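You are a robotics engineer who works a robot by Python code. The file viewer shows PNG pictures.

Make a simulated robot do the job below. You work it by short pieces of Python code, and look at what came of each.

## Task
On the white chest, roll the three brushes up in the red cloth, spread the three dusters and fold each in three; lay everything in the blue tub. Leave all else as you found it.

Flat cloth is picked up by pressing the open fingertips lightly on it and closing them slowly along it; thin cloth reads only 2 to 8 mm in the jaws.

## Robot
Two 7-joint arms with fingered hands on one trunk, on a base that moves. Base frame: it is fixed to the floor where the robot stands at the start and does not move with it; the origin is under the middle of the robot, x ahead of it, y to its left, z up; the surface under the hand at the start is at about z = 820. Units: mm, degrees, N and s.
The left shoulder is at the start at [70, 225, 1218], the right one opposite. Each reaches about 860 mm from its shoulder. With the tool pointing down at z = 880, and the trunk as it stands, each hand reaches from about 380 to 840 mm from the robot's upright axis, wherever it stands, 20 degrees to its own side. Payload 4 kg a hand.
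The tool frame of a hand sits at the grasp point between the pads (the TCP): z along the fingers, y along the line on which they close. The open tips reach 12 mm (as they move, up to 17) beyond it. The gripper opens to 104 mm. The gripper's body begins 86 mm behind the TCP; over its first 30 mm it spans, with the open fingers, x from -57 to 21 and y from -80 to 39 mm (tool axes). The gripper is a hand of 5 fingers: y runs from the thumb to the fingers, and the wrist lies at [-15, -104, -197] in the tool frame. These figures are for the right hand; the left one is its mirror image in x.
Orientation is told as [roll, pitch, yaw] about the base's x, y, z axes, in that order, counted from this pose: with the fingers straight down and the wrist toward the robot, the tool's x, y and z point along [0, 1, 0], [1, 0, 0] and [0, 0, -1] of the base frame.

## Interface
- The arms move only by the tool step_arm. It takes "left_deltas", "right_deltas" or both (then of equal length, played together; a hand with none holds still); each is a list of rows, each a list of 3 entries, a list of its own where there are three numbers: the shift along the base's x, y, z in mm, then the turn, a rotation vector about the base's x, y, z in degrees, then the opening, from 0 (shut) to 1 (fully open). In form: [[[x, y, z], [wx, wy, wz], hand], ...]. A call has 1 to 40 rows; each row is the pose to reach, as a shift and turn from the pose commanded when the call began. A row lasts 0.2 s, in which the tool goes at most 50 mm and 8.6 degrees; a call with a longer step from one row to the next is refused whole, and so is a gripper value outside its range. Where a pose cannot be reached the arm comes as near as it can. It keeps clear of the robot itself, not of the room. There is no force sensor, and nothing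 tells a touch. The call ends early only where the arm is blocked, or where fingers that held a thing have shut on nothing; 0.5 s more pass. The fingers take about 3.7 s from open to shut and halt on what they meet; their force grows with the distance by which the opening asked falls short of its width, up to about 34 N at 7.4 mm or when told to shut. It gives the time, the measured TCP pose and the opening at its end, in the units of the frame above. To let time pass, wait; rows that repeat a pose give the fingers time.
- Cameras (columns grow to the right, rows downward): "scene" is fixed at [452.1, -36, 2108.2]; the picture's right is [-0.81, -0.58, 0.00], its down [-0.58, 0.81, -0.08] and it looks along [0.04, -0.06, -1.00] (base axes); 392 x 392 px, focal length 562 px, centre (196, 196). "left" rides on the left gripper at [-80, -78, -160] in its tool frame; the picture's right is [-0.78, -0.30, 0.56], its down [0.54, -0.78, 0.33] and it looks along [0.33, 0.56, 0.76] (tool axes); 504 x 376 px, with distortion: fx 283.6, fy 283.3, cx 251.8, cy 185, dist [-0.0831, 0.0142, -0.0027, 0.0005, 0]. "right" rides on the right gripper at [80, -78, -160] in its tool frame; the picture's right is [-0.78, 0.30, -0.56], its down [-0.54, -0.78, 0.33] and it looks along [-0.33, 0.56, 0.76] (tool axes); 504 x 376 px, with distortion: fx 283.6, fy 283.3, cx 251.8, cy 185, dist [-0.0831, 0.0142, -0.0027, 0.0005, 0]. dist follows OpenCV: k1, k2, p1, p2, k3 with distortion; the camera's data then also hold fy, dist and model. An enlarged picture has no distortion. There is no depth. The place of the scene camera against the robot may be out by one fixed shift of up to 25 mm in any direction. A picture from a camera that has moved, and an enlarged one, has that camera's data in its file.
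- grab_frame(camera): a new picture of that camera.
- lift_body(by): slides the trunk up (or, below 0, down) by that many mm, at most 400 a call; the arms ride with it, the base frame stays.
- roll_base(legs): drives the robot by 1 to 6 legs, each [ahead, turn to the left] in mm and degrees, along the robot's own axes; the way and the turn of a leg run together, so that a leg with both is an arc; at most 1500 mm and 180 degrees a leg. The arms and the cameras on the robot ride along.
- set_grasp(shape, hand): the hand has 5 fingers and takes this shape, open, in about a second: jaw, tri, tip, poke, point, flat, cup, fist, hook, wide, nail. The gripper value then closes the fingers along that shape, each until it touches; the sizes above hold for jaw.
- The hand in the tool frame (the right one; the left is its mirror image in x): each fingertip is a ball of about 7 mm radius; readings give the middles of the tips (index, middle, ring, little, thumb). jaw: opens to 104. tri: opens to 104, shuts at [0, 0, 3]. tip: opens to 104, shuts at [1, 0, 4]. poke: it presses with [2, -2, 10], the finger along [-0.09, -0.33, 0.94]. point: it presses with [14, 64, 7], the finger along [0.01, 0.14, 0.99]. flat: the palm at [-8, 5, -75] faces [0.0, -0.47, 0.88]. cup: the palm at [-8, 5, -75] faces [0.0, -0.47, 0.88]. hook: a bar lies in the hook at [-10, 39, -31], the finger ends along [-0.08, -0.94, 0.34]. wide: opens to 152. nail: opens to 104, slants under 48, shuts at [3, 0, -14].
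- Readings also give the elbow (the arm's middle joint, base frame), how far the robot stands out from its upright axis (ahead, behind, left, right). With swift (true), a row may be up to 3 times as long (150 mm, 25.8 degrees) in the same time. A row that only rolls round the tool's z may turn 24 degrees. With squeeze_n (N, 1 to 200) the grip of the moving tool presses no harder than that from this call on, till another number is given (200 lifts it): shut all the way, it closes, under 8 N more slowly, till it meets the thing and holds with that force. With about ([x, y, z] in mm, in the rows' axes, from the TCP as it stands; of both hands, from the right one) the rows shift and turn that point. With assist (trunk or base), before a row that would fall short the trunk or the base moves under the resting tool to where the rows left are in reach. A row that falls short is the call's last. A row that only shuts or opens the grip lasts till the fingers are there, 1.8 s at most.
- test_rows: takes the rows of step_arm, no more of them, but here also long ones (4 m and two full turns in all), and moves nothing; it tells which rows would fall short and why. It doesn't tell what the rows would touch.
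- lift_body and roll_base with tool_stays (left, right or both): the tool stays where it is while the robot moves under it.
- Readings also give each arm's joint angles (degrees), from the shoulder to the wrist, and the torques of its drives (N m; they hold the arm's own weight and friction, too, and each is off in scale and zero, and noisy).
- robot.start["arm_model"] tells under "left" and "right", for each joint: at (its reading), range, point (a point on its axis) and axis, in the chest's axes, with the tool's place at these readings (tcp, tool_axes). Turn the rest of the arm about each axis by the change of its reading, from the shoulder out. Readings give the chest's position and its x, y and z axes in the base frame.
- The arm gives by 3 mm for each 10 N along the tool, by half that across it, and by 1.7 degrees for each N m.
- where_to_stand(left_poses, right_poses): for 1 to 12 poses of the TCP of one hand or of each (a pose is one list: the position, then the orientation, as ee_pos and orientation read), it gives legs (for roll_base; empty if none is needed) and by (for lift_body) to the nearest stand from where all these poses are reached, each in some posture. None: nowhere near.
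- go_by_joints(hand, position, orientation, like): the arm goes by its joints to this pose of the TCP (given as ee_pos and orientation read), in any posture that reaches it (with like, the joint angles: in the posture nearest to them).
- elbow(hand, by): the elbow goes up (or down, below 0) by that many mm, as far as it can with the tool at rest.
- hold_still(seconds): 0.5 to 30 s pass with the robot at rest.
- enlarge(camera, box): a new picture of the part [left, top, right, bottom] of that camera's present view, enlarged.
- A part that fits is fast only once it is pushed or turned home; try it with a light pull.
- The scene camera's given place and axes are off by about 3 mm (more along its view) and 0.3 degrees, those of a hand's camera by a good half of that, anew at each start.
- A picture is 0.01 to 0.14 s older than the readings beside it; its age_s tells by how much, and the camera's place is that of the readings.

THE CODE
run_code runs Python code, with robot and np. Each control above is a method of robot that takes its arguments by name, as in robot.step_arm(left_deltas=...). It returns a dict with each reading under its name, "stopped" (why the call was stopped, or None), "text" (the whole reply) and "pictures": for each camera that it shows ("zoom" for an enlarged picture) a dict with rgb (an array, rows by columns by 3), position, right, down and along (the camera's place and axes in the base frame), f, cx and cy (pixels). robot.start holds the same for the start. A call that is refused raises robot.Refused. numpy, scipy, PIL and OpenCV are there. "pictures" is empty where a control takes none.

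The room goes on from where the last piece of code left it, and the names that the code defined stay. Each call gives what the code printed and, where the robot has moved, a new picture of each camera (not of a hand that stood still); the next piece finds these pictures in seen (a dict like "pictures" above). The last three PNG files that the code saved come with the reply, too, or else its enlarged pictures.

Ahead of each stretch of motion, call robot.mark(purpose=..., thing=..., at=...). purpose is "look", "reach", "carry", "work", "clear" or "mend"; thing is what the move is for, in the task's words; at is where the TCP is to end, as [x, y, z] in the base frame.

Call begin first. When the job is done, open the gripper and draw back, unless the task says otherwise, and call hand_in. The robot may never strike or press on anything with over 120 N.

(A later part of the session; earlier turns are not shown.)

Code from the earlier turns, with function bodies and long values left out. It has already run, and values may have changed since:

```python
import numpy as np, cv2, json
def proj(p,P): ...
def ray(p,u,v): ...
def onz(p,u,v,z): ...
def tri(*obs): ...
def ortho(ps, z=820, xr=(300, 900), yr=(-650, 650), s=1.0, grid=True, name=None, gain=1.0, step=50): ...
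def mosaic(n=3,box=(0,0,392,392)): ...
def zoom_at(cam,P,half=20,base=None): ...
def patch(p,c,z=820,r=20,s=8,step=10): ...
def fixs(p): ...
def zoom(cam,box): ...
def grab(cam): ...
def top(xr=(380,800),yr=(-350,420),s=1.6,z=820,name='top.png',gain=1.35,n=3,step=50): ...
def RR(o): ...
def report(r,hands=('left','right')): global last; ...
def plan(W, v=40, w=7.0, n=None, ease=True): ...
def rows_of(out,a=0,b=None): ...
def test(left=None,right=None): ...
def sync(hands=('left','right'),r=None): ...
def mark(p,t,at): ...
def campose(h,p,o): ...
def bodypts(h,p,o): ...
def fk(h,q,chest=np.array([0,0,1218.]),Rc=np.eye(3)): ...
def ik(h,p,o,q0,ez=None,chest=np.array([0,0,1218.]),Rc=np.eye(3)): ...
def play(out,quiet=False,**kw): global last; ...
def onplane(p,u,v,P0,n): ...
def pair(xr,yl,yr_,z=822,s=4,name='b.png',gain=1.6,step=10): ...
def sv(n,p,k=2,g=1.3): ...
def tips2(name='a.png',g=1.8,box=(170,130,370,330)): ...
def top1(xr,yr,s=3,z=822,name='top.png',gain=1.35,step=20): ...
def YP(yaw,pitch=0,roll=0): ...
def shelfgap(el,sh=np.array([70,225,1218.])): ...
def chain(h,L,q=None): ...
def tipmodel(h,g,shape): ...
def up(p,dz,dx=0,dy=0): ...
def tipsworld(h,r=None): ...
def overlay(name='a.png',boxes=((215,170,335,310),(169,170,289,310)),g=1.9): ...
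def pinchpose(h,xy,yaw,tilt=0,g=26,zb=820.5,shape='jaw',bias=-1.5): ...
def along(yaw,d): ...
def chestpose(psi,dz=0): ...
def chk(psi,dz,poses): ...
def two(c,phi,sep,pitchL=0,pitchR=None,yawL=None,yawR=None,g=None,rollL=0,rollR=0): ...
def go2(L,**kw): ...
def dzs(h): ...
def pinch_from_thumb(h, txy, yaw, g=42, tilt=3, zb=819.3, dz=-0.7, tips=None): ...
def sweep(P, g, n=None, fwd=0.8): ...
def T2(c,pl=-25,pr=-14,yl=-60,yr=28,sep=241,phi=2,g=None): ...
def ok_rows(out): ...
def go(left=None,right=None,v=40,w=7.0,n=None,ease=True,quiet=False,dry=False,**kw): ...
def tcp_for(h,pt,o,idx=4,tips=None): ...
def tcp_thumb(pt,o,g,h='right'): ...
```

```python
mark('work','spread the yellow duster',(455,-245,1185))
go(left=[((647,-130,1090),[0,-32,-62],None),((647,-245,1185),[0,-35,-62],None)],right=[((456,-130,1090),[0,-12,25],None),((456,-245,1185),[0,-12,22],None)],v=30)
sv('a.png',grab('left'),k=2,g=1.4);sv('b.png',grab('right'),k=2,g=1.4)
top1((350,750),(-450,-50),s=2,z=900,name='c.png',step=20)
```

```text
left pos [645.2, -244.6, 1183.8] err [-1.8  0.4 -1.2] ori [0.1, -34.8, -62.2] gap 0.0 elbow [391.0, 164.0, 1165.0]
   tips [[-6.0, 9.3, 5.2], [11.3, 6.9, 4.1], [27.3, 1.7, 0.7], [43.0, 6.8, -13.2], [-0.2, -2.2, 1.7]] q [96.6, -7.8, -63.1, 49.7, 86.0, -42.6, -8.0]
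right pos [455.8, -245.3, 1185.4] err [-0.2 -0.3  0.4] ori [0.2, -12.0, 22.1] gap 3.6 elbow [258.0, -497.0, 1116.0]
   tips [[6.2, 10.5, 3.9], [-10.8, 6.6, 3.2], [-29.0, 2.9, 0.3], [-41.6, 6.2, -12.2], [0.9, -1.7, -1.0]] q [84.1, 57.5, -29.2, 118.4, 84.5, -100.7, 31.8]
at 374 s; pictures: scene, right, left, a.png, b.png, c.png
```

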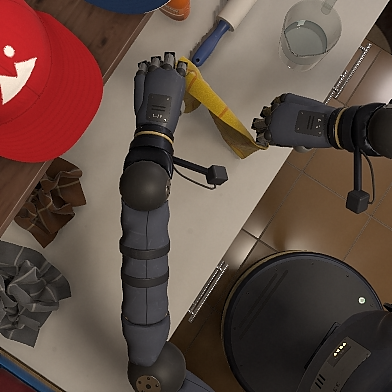

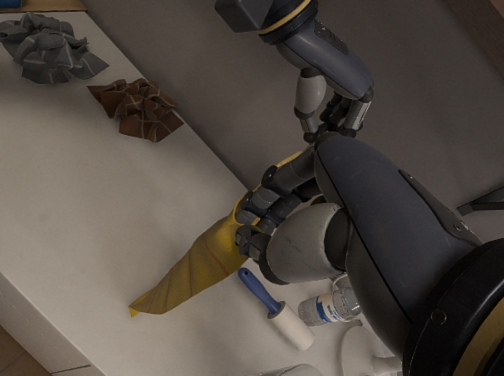

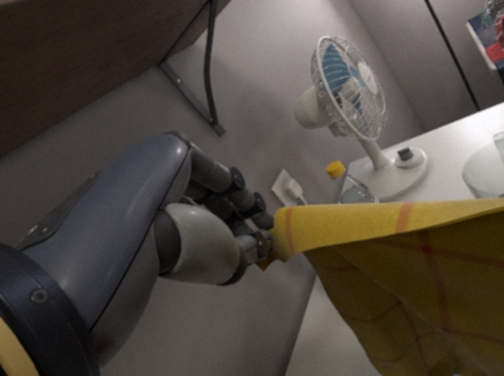

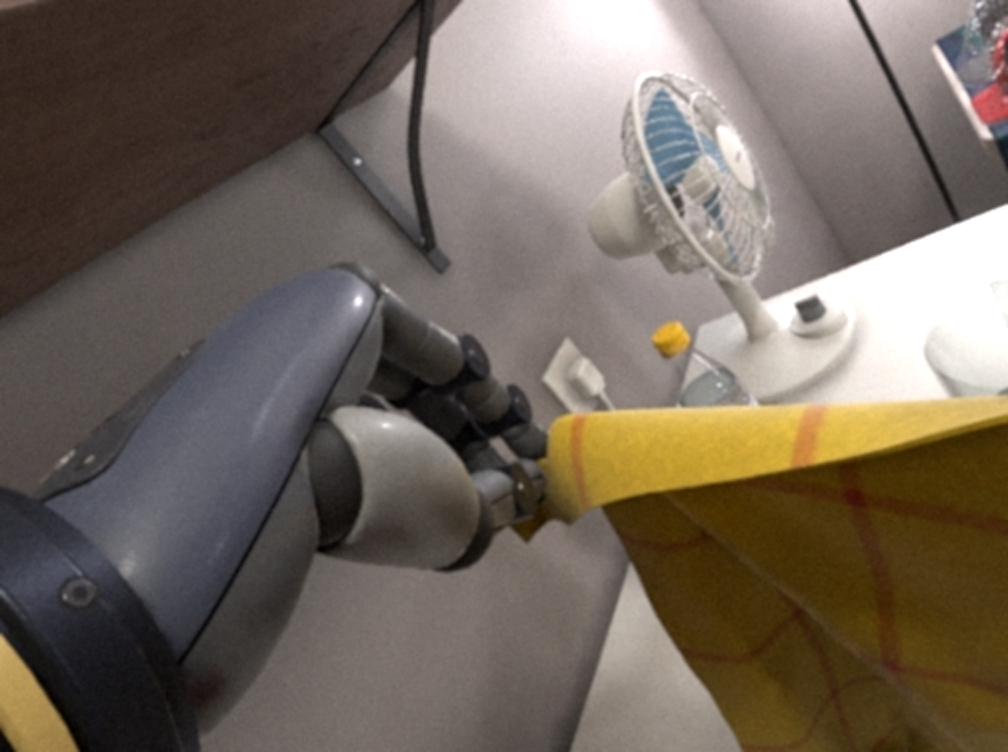

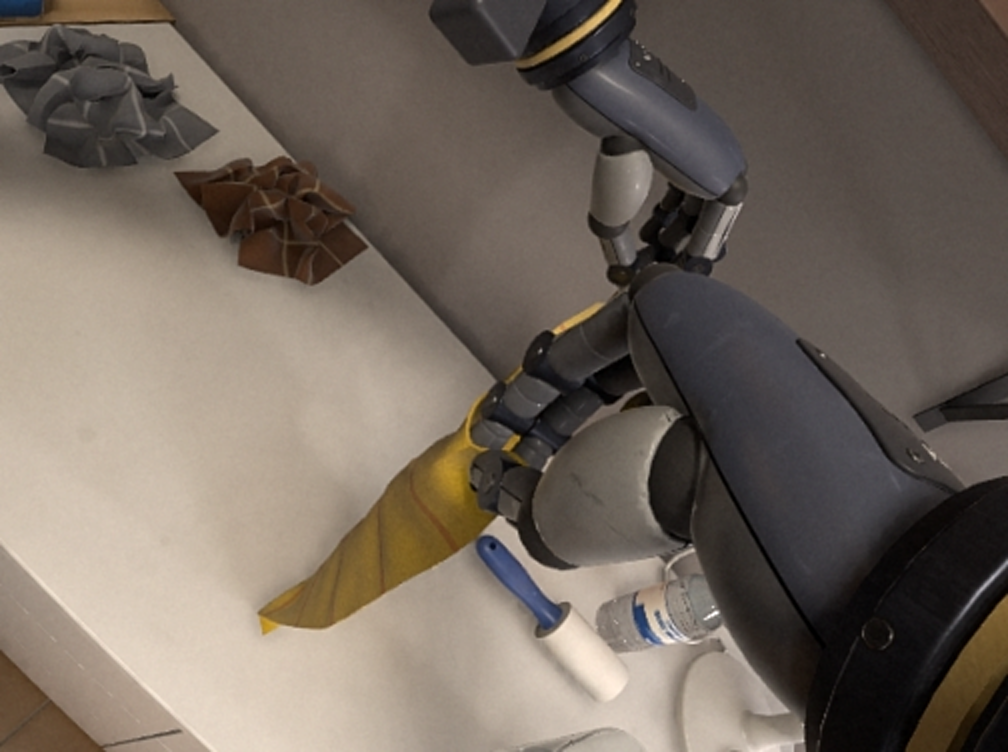

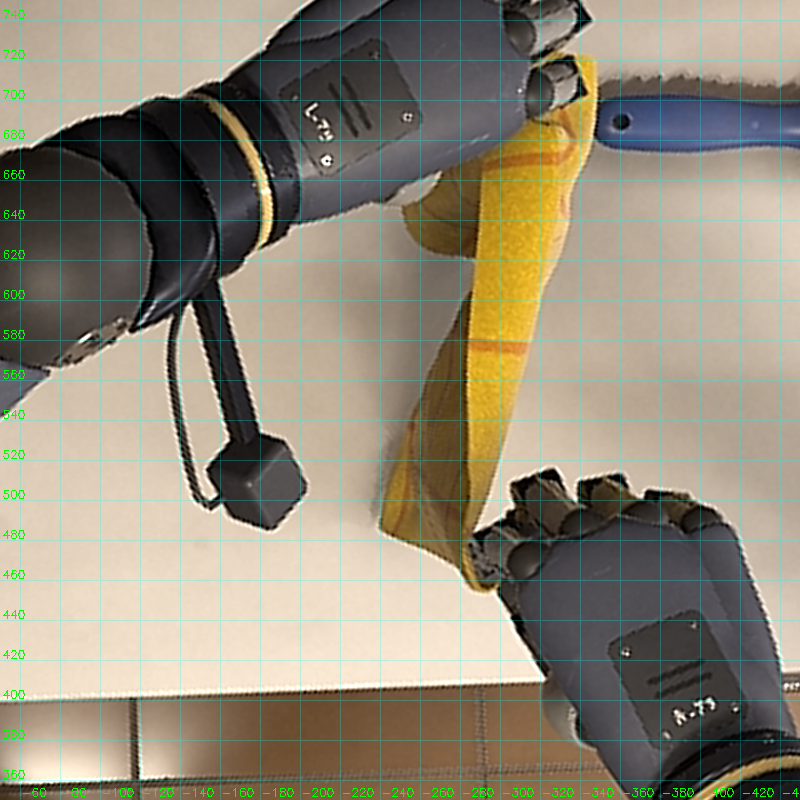

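```python
def T3(y,z,pl=-30,pr=-12,yr=20,xl=647,xr=456,yl=-62,g=None): return ((xl,y,z),[0,pl,yl],g),((xr,y,z),[0,pr,yr],g)
mark('work','spread the yellow duster',(456,-60,1050))
go2([T3(-190,1172),T3(-40,1035)],v=24)
sv('a.png',grab('left'),k=2,g=1.4);sv('b.png',grab('right'),k=2,g=1.4)
top1((380,750),(-350,50),s=2,z=830,name='c.png',step=20)
```

```text
left pos [645.1, -39.4, 1034.0] err [-1.9  0.6 -1. ] ori [-0.3, -29.9, -61.8] gap 0.0 elbow [369.0, 358.0, 1074.0]
   tips [[-6.0, 9.3, 5.2], [11.3, 6.9, 4.1], [27.3, 1.7, 0.7], [43.0, 6.8, -13.2], [-0.2, -2.2, 1.7]] q [79.9, 26.7, -68.2, 81.9, 93.3, -39.9, -15.4]
right pos [456.1, -40.0, 1035.2] err [0.1 0.  0.2] ori [0.3, -11.8, 20.3] gap 3.6 elbow [356.0, -385.0, 1077.0]
   tips [[6.2, 10.5, 3.9], [-10.8, 6.6, 3.2], [-29.0, 2.9, 0.3], [-41.6, 6.2, -12.2], [0.9, -1.7, -1.0]] q [79.4, 32.2, -59.7, 132.1, 51.8, -98.1, 65.3]
at 380 s; pictures: scene, right, left, a.png, b.png, c.png
```

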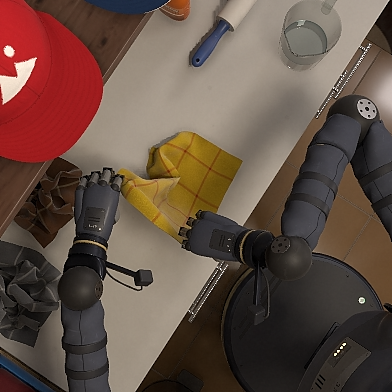

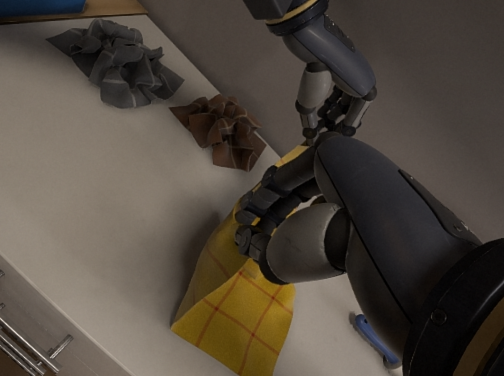

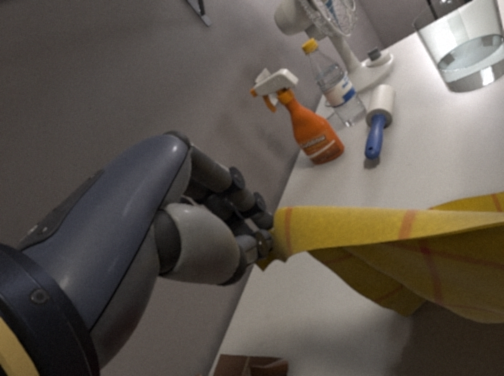

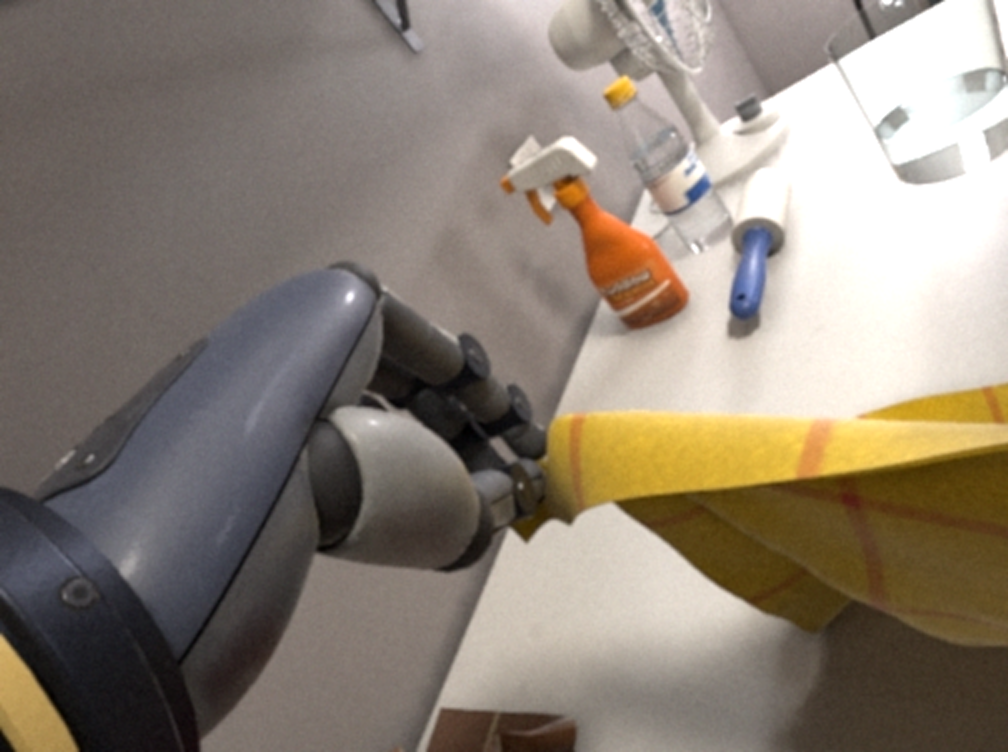

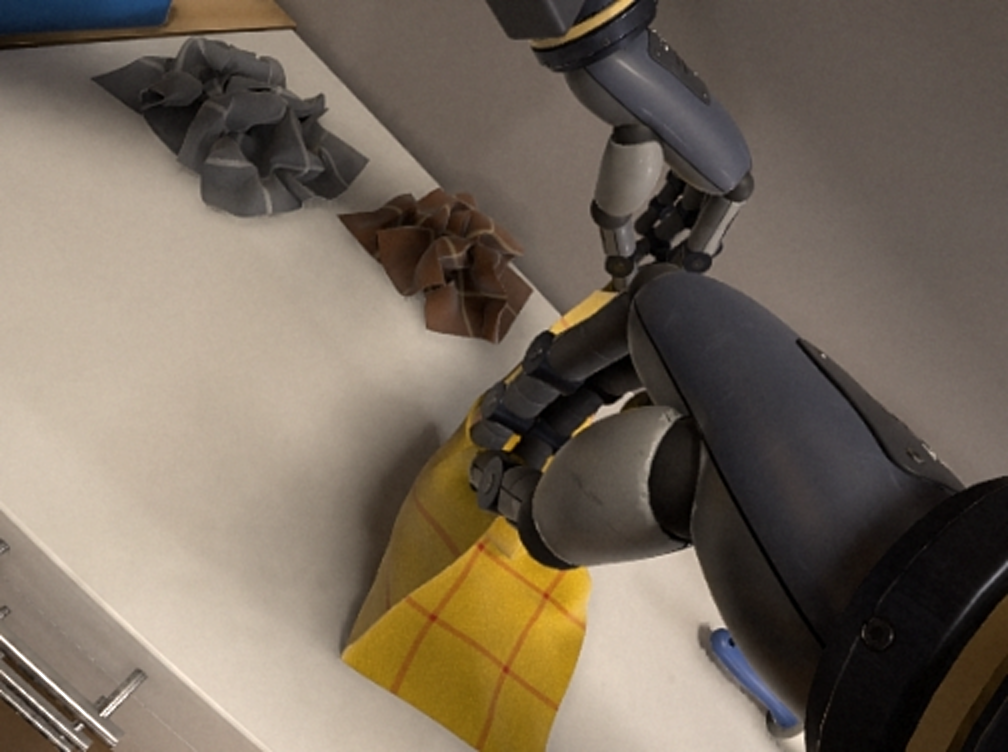

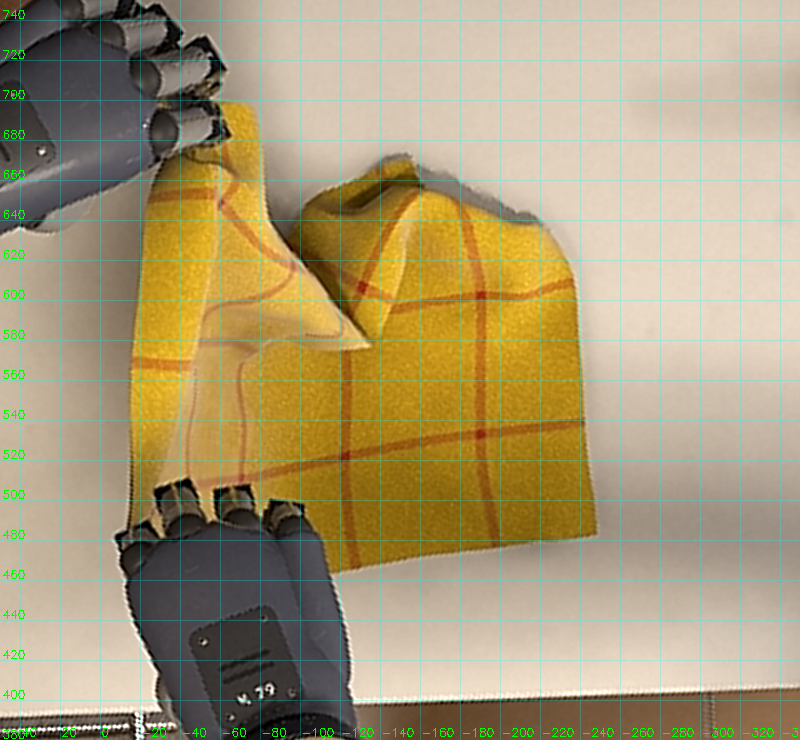

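```python
mark('mend','spread the yellow duster',(458,-245,1205))
go(left=[((644,-150,1105),[0,-33,-62],None),((638,-245,1143),[0,-35,-62],None)],right=[((458,-150,1140),[0,-12,22],None),((458,-245,1205),[0,-12,20],None)],v=30)
sv('a.png',grab('left'),k=2,g=1.4);sv('b.png',grab('right'),k=2,g=1.4)
top1((380,750),(-400,-100),s=2,z=850,name='c.png',step=20)
```

```text
left pos [636.4, -244.7, 1141.9] err [-1.6  0.3 -1.1] ori [0.1, -35.0, -61.9] gap 0.0 elbow [395.0, 191.0, 1160.0]
   tips [[-6.0, 9.3, 5.2], [11.3, 6.9, 4.1], [27.3, 1.7, 0.7], [43.0, 6.8, -13.2], [-0.2, -2.2, 1.7]] q [96.3, -2.9, -75.0, 58.3, 88.1, -33.8, -0.6]
right pos [458.1, -245.7, 1205.4] err [ 0.1 -0.7  0.4] ori [0.1, -12.1, 19.9] gap 3.4 elbow [258.0, -496.0, 1139.0]
   tips [[6.2, 10.5, 3.9], [-10.8, 6.6, 3.2], [-29.0, 2.9, 0.3], [-41.6, 6.2, -12.2], [0.9, -1.7, -1.0]] q [91.0, 57.5, -34.7, 116.0, 85.0, -100.9, 33.8]
at 383 s; pictures: scene, right, left, a.png, b.png, c.png
```

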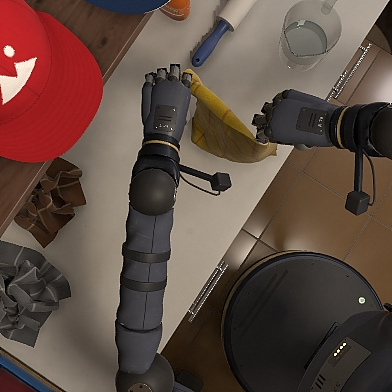

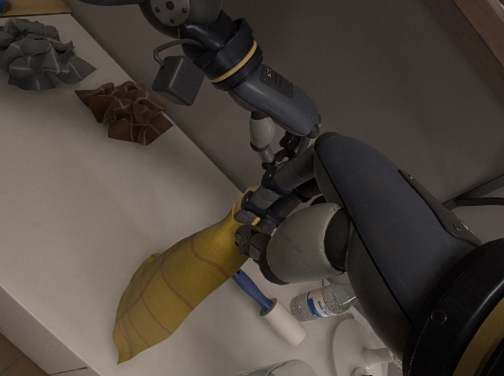

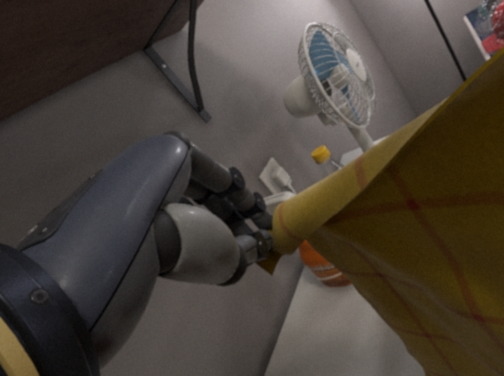

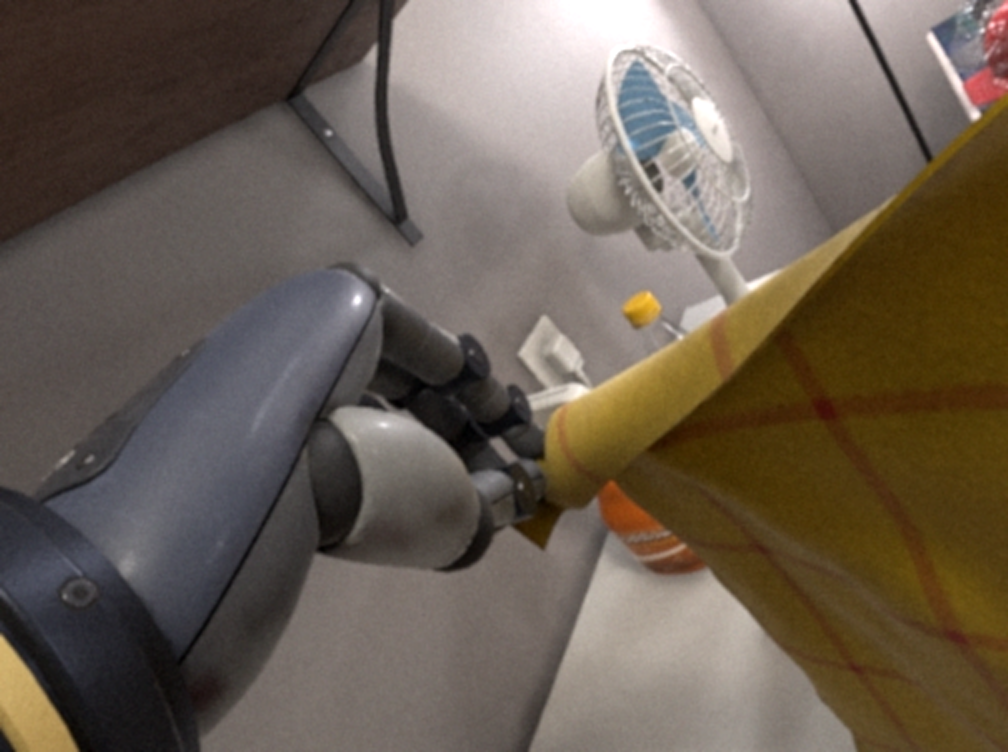

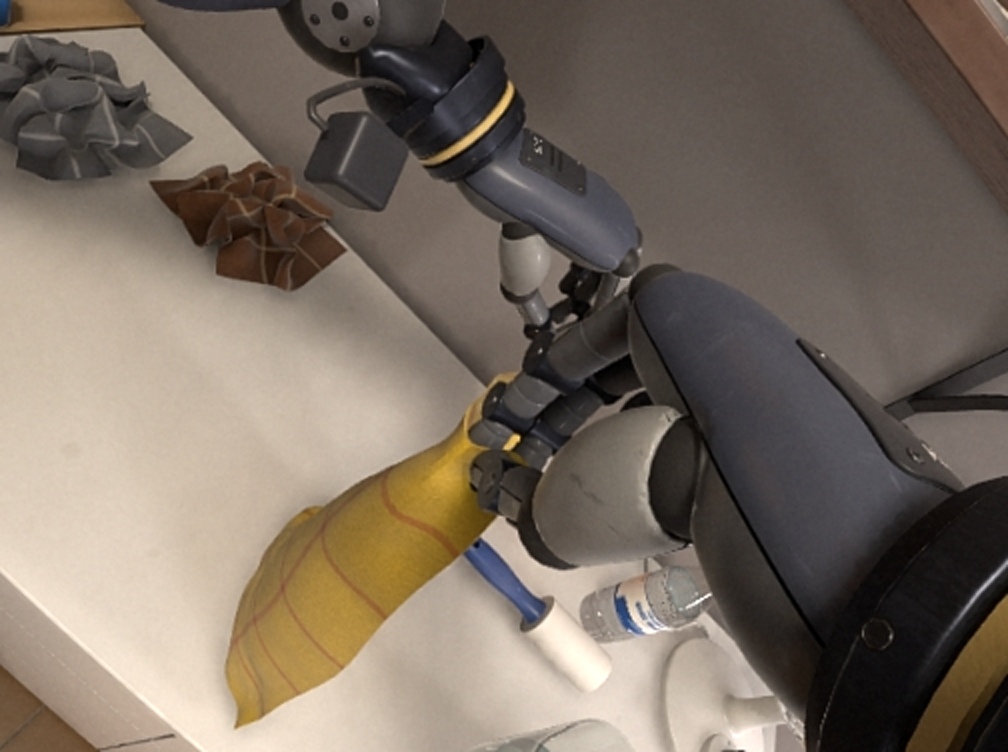

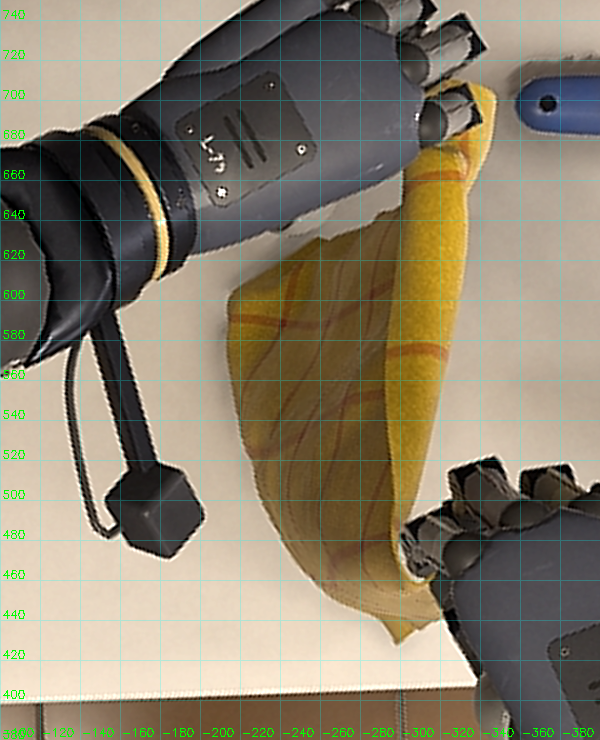

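```python
mark('work','spread the yellow duster',(456,-60,1060))
go(left=[((643,-232,1166),None,None),((646,-185,1152),[0,-32,-62],None),((648,-70,1045),[0,-30,-62],None)],
   right=[((458,-232,1204),None,None),((458,-180,1188),None,None),((458,-55,1072),None,None)],v=[16,20,24])
sv('a.png',grab('left'),k=2,g=1.4);sv('b.png',grab('right'),k=2,g=1.4)
top1((380,750),(-350,50),s=2,z=830,name='c.png',step=20)
```

```text
left pos [646.4, -69.3, 1043.9] err [-1.6  0.7 -1.1] ori [-0.2, -30.0, -62.2] gap 0.0 elbow [378.0, 340.0, 1100.0]
   tips [[-6.0, 9.3, 5.2], [11.3, 6.9, 4.1], [27.3, 1.7, 0.7], [43.0, 6.8, -13.2], [-0.2, -2.2, 1.7]] q [84.7, 23.5, -74.5, 79.4, 95.4, -36.1, -13.4]
right pos [458.6, -54.9, 1072.2] err [0.6 0.1 0.2] ori [0.1, -12.1, 19.9] gap 3.4 elbow [353.0, -395.0, 1105.0]
   tips [[6.2, 10.5, 3.9], [-10.8, 6.6, 3.2], [-29.0, 2.9, 0.3], [-41.6, 6.2, -12.2], [0.9, -1.7, -1.0]] q [84.2, 34.1, -57.0, 130.7, 58.0, -98.7, 63.9]
at 387 s; pictures: scene, right, left, a.png, b.png, c.png
```

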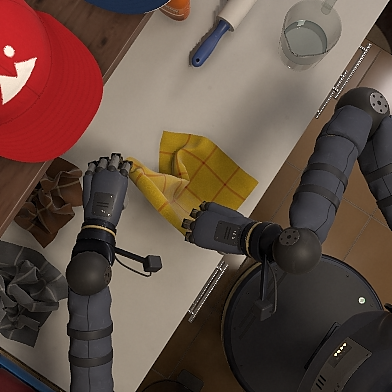

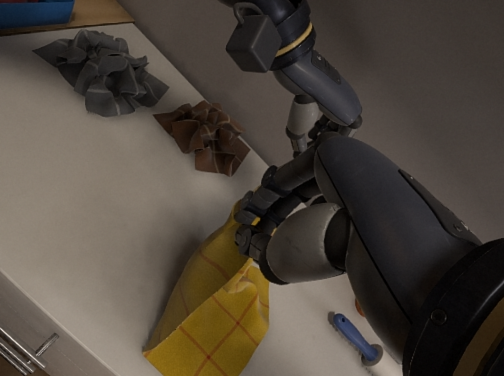

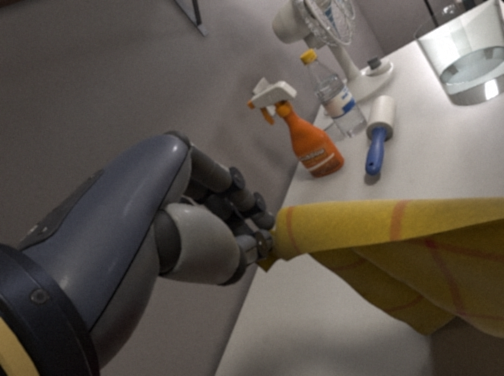

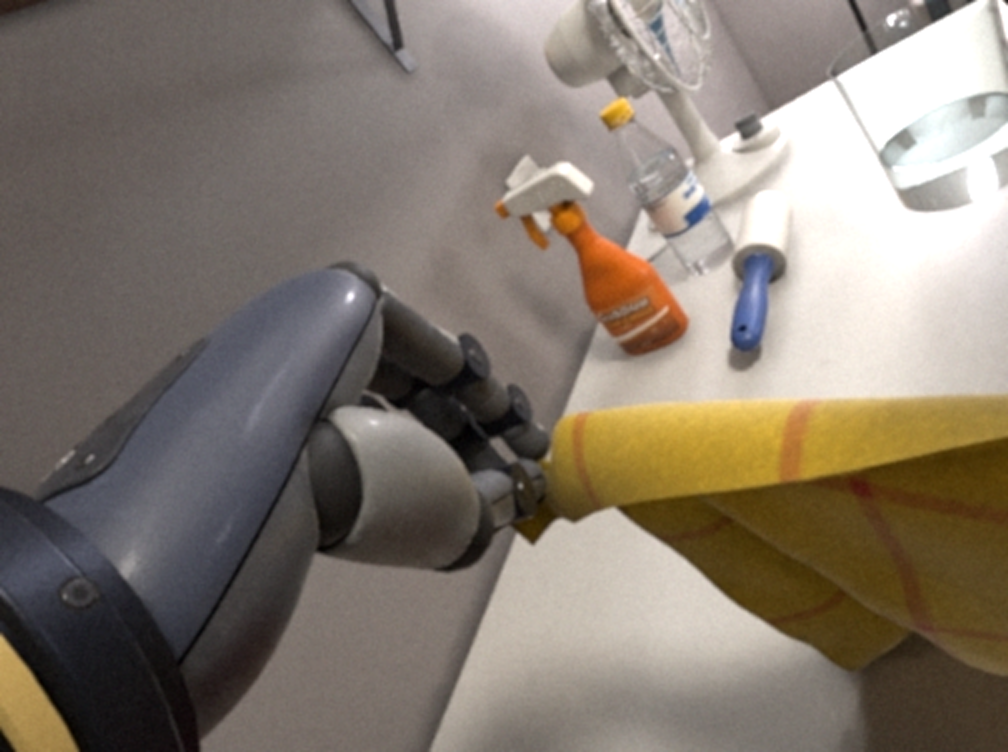

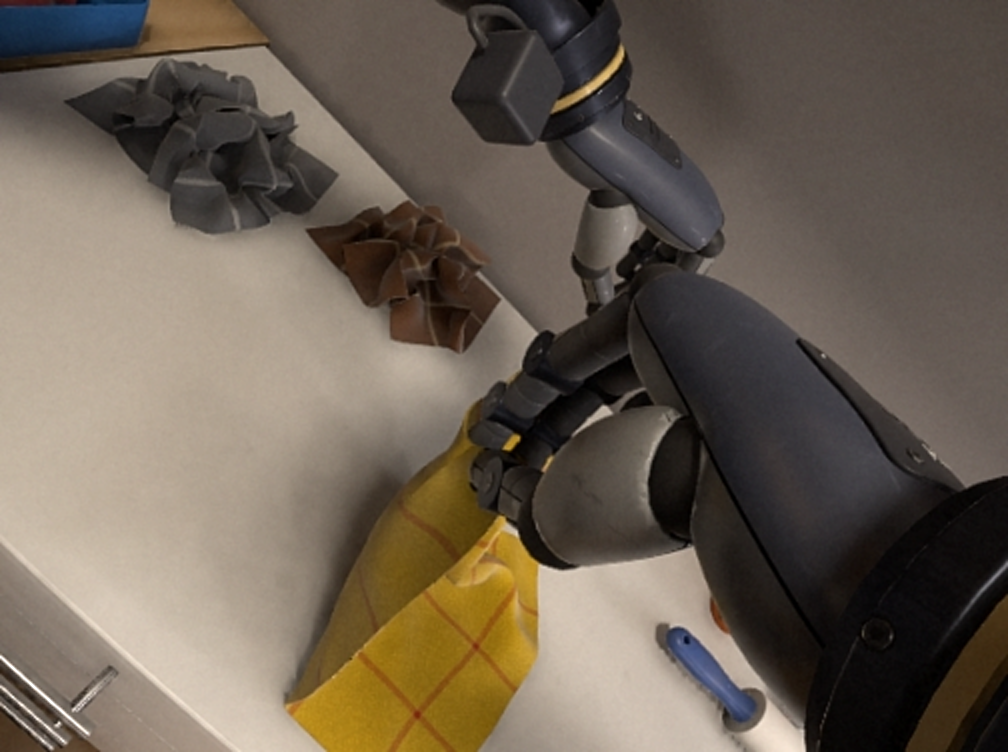

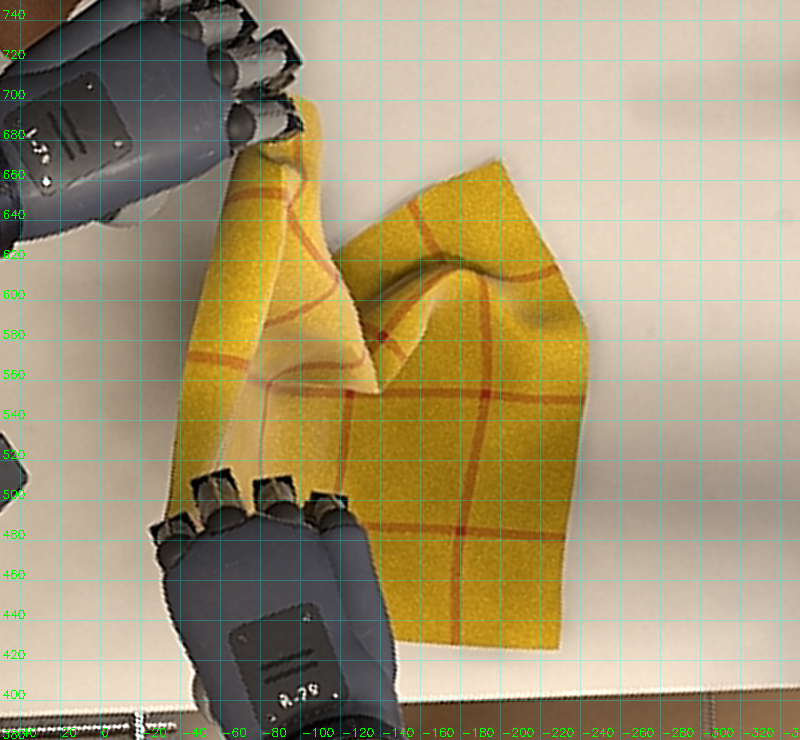

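```python
mark('work','spread the yellow duster',(458,135,850))
go(left=[((664,25,965),[0,-28,-62],None),((655,115,862),[0,-25,-62],None)],
   right=[((474,38,985),None,None),((464,135,862),[0,-14,18],None)],v=24)
sv('a.png',grab('left'),k=2,g=1.4);sv('b.png',grab('right'),k=2,g=1.4)
top1((380,750),(-280,220),s=2,z=824,name='c.png',step=20)
```

```text
left pos [653.2, 115.7, 860.9] err [-1.8  0.7 -1.1] ori [-0.1, -25.1, -61.9] gap 0.0 elbow [307.0, 422.0, 1001.0]
   tips [[-6.0, 9.3, 5.2], [11.3, 6.9, 4.1], [27.3, 1.7, 0.7], [43.0, 6.8, -13.2], [-0.2, -2.2, 1.7]] q [61.6, 39.6, -64.7, 75.4, 111.9, -41.2, -52.0]
right pos [464.1, 135.1, 862.8] err [0.1 0.1 0.8] ori [0.5, -13.8, 17.8] gap 3.4 elbow [377.0, -231.0, 996.0]
   tips [[6.2, 10.5, 3.9], [-10.8, 6.6, 3.2], [-29.0, 2.9, 0.3], [-41.6, 6.2, -12.2], [0.9, -1.7, -1.0]] q [67.8, 4.7, -87.5, 109.1, 18.6, -90.5, 81.2]
at 390 s; pictures: scene, right, left, a.png, b.png, c.png
```

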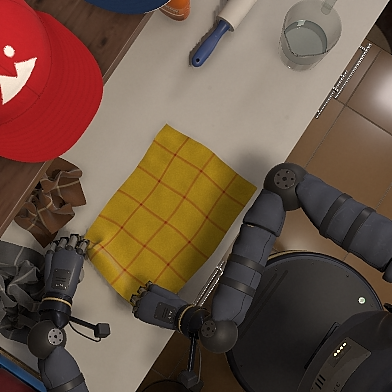

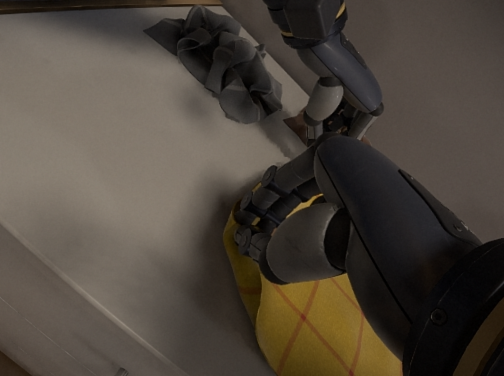

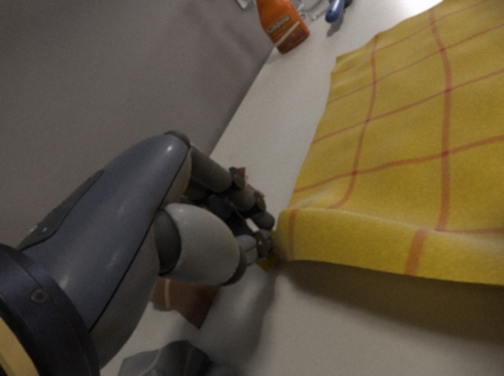

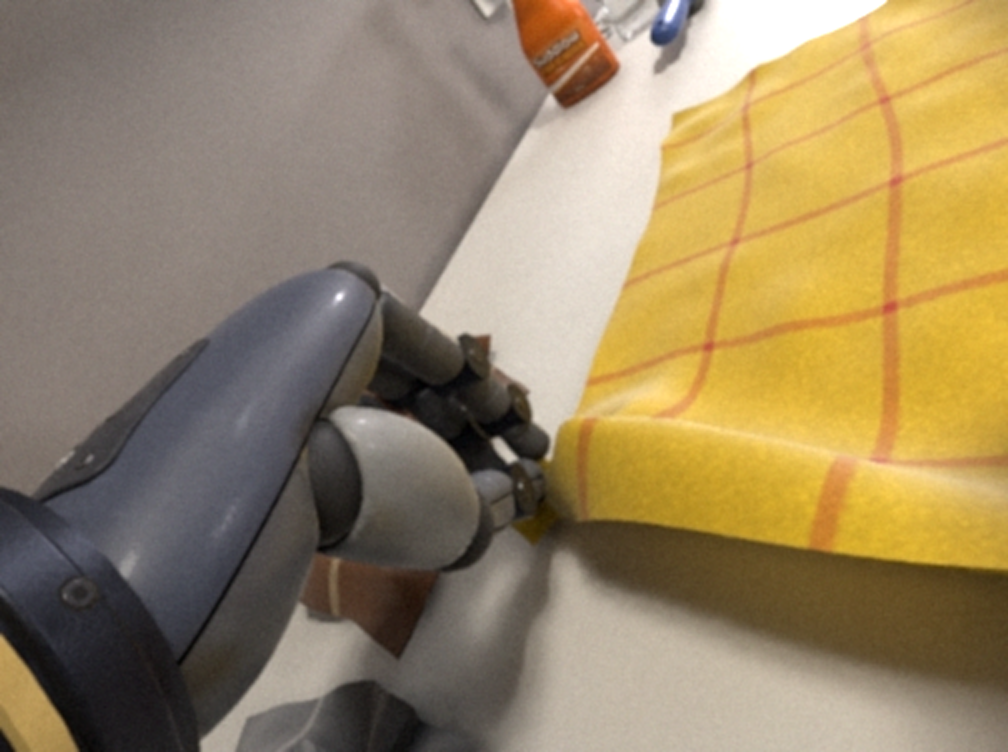

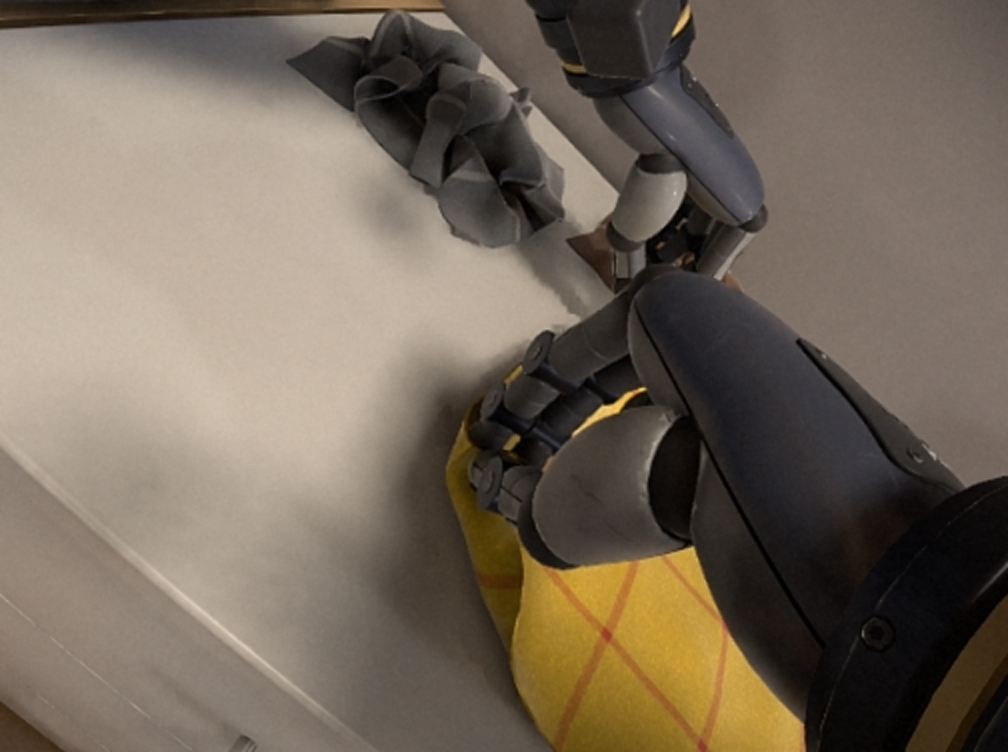

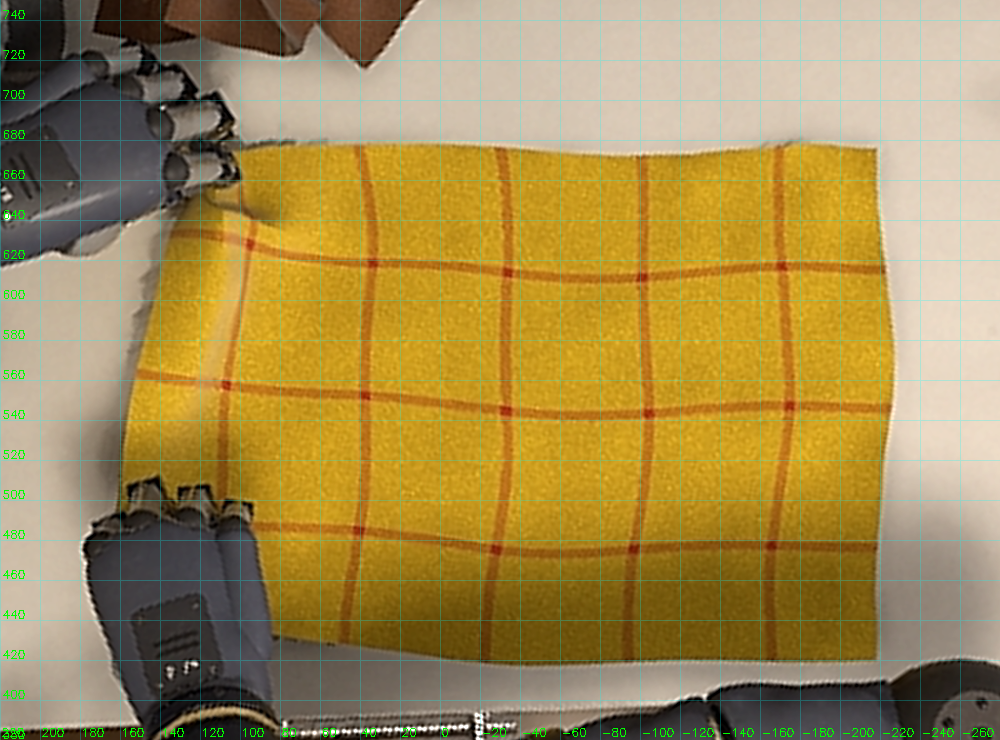

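```python
mark('work','spread the yellow duster',(454,156,837))
go(left=[((645,137,834),[0,-22,-62],None)],right=[((454,156,837),[0,-14,16],None)],v=12)
top1((380,750),(-280,220),s=2,z=823,name='c.png',step=20)
def Z(y,z,t,xr=452,dx=189,off=25,pl=-28,pr=-13,yr=20,yl=-62):
    t=np.array(t,float); t/=np.linalg.norm(t)
    return ((xr+dx,y+off*t[0],z+off*t[1]),[0,pl,yl],None),((xr,y,z),[0,pr,yr],None)
PA=[Z(60,935,(-1,-1)),Z(-78,1046,(0,-1)),Z(-150,1008,(.4,-1)),Z(-205,955,(.4,-1))]
go2(PA,v=22,dry=True)
```

```text
left pos [643.0, 137.0, 834.9] err [-2.   0.   0.9] ori [0.0, -22.2, -62.0] gap 0.0 elbow [298.0, 432.0, 1000.0]
   tips [[-6.0, 9.3, 5.2], [11.3, 6.9, 4.1], [27.3, 1.7, 0.7], [43.0, 6.8, -13.2], [-0.2, -2.2, 1.7]] q [60.8, 41.8, -66.9, 75.5, 112.8, -41.4, -53.9]
right pos [453.9, 156.0, 837.5] err [-0.1  0.   0.5] ori [0.4, -13.8, 15.8] gap 3.4 elbow [369.0, -205.0, 979.0]
   tips [[6.2, 10.5, 3.9], [-10.8, 6.6, 3.2], [-29.0, 2.9, 0.3], [-41.6, 6.2, -12.2], [0.9, -1.7, -1.0]] q [64.8, 0.2, -90.0, 104.7, 14.8, -91.7, 83.9]
ok
at 392 s; pictures: scene, right, left, c.png
```

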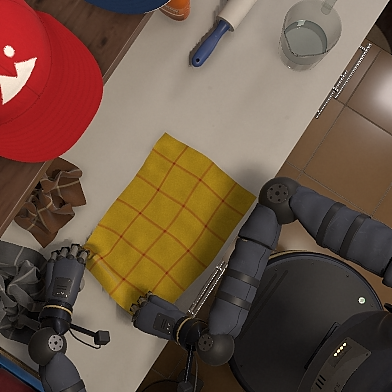

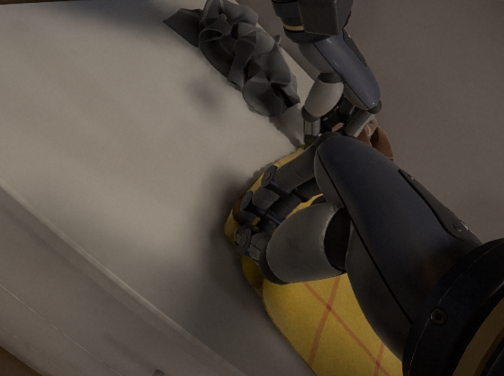

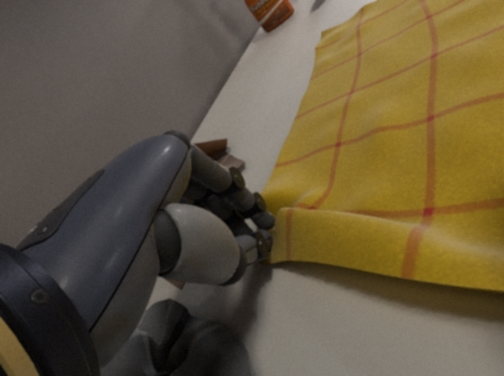

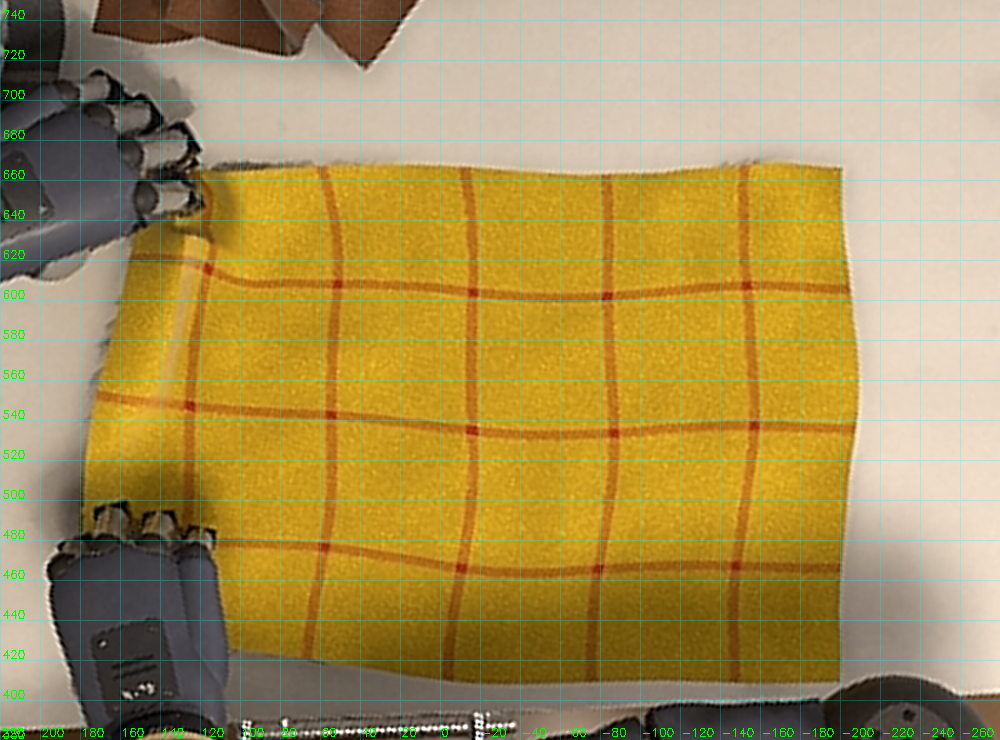

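```python
Zk=dict(xr=446)
mark('work','fold the yellow duster in three',(446,-185,965))
go2([Z(70,935,(-1,-1),**Zk),Z(-62,1046,(0,-1),**Zk),Z(-135,1016,(.3,-1),**Zk),Z(-185,968,(.4,-1),**Zk)],v=22)
sv('a.png',grab('left'),k=2,g=1.4);sv('b.png',grab('right'),k=2,g=1.4)
top1((380,720),(-280,20),s=2.5,z=826,name='c.png',step=20)
```

```text
left pos [633.4, -175.6, 944.2] err [-1.6  0.1 -0.6] ori [0.1, -28.1, -61.9] gap 0.0 elbow [393.0, 257.0, 1063.0]
   tips [[-6.0, 9.3, 5.2], [10.7, 5.9, 3.8], [27.3, 1.7, 0.7], [43.0, 6.8, -13.2], [-0.2, -2.2, 1.7]] q [79.7, 8.8, -82.9, 71.2, 79.6, -26.8, -1.2]
right pos [446.2, -185.0, 968.9] err [0.2 0.  0.9] ori [0.2, -12.8, 19.9] gap 3.4 elbow [195.0, -526.0, 1062.0]
   tips [[6.2, 10.5, 3.9], [-10.8, 6.6, 3.2], [-29.0, 2.9, 0.3], [-41.6, 6.2, -12.2], [0.9, -1.7, -1.0]] q [59.8, 68.5, -52.1, 142.3, 52.5, -71.7, 52.1]
at 397 s; pictures: scene, right, left, a.png, b.png, c.png
```

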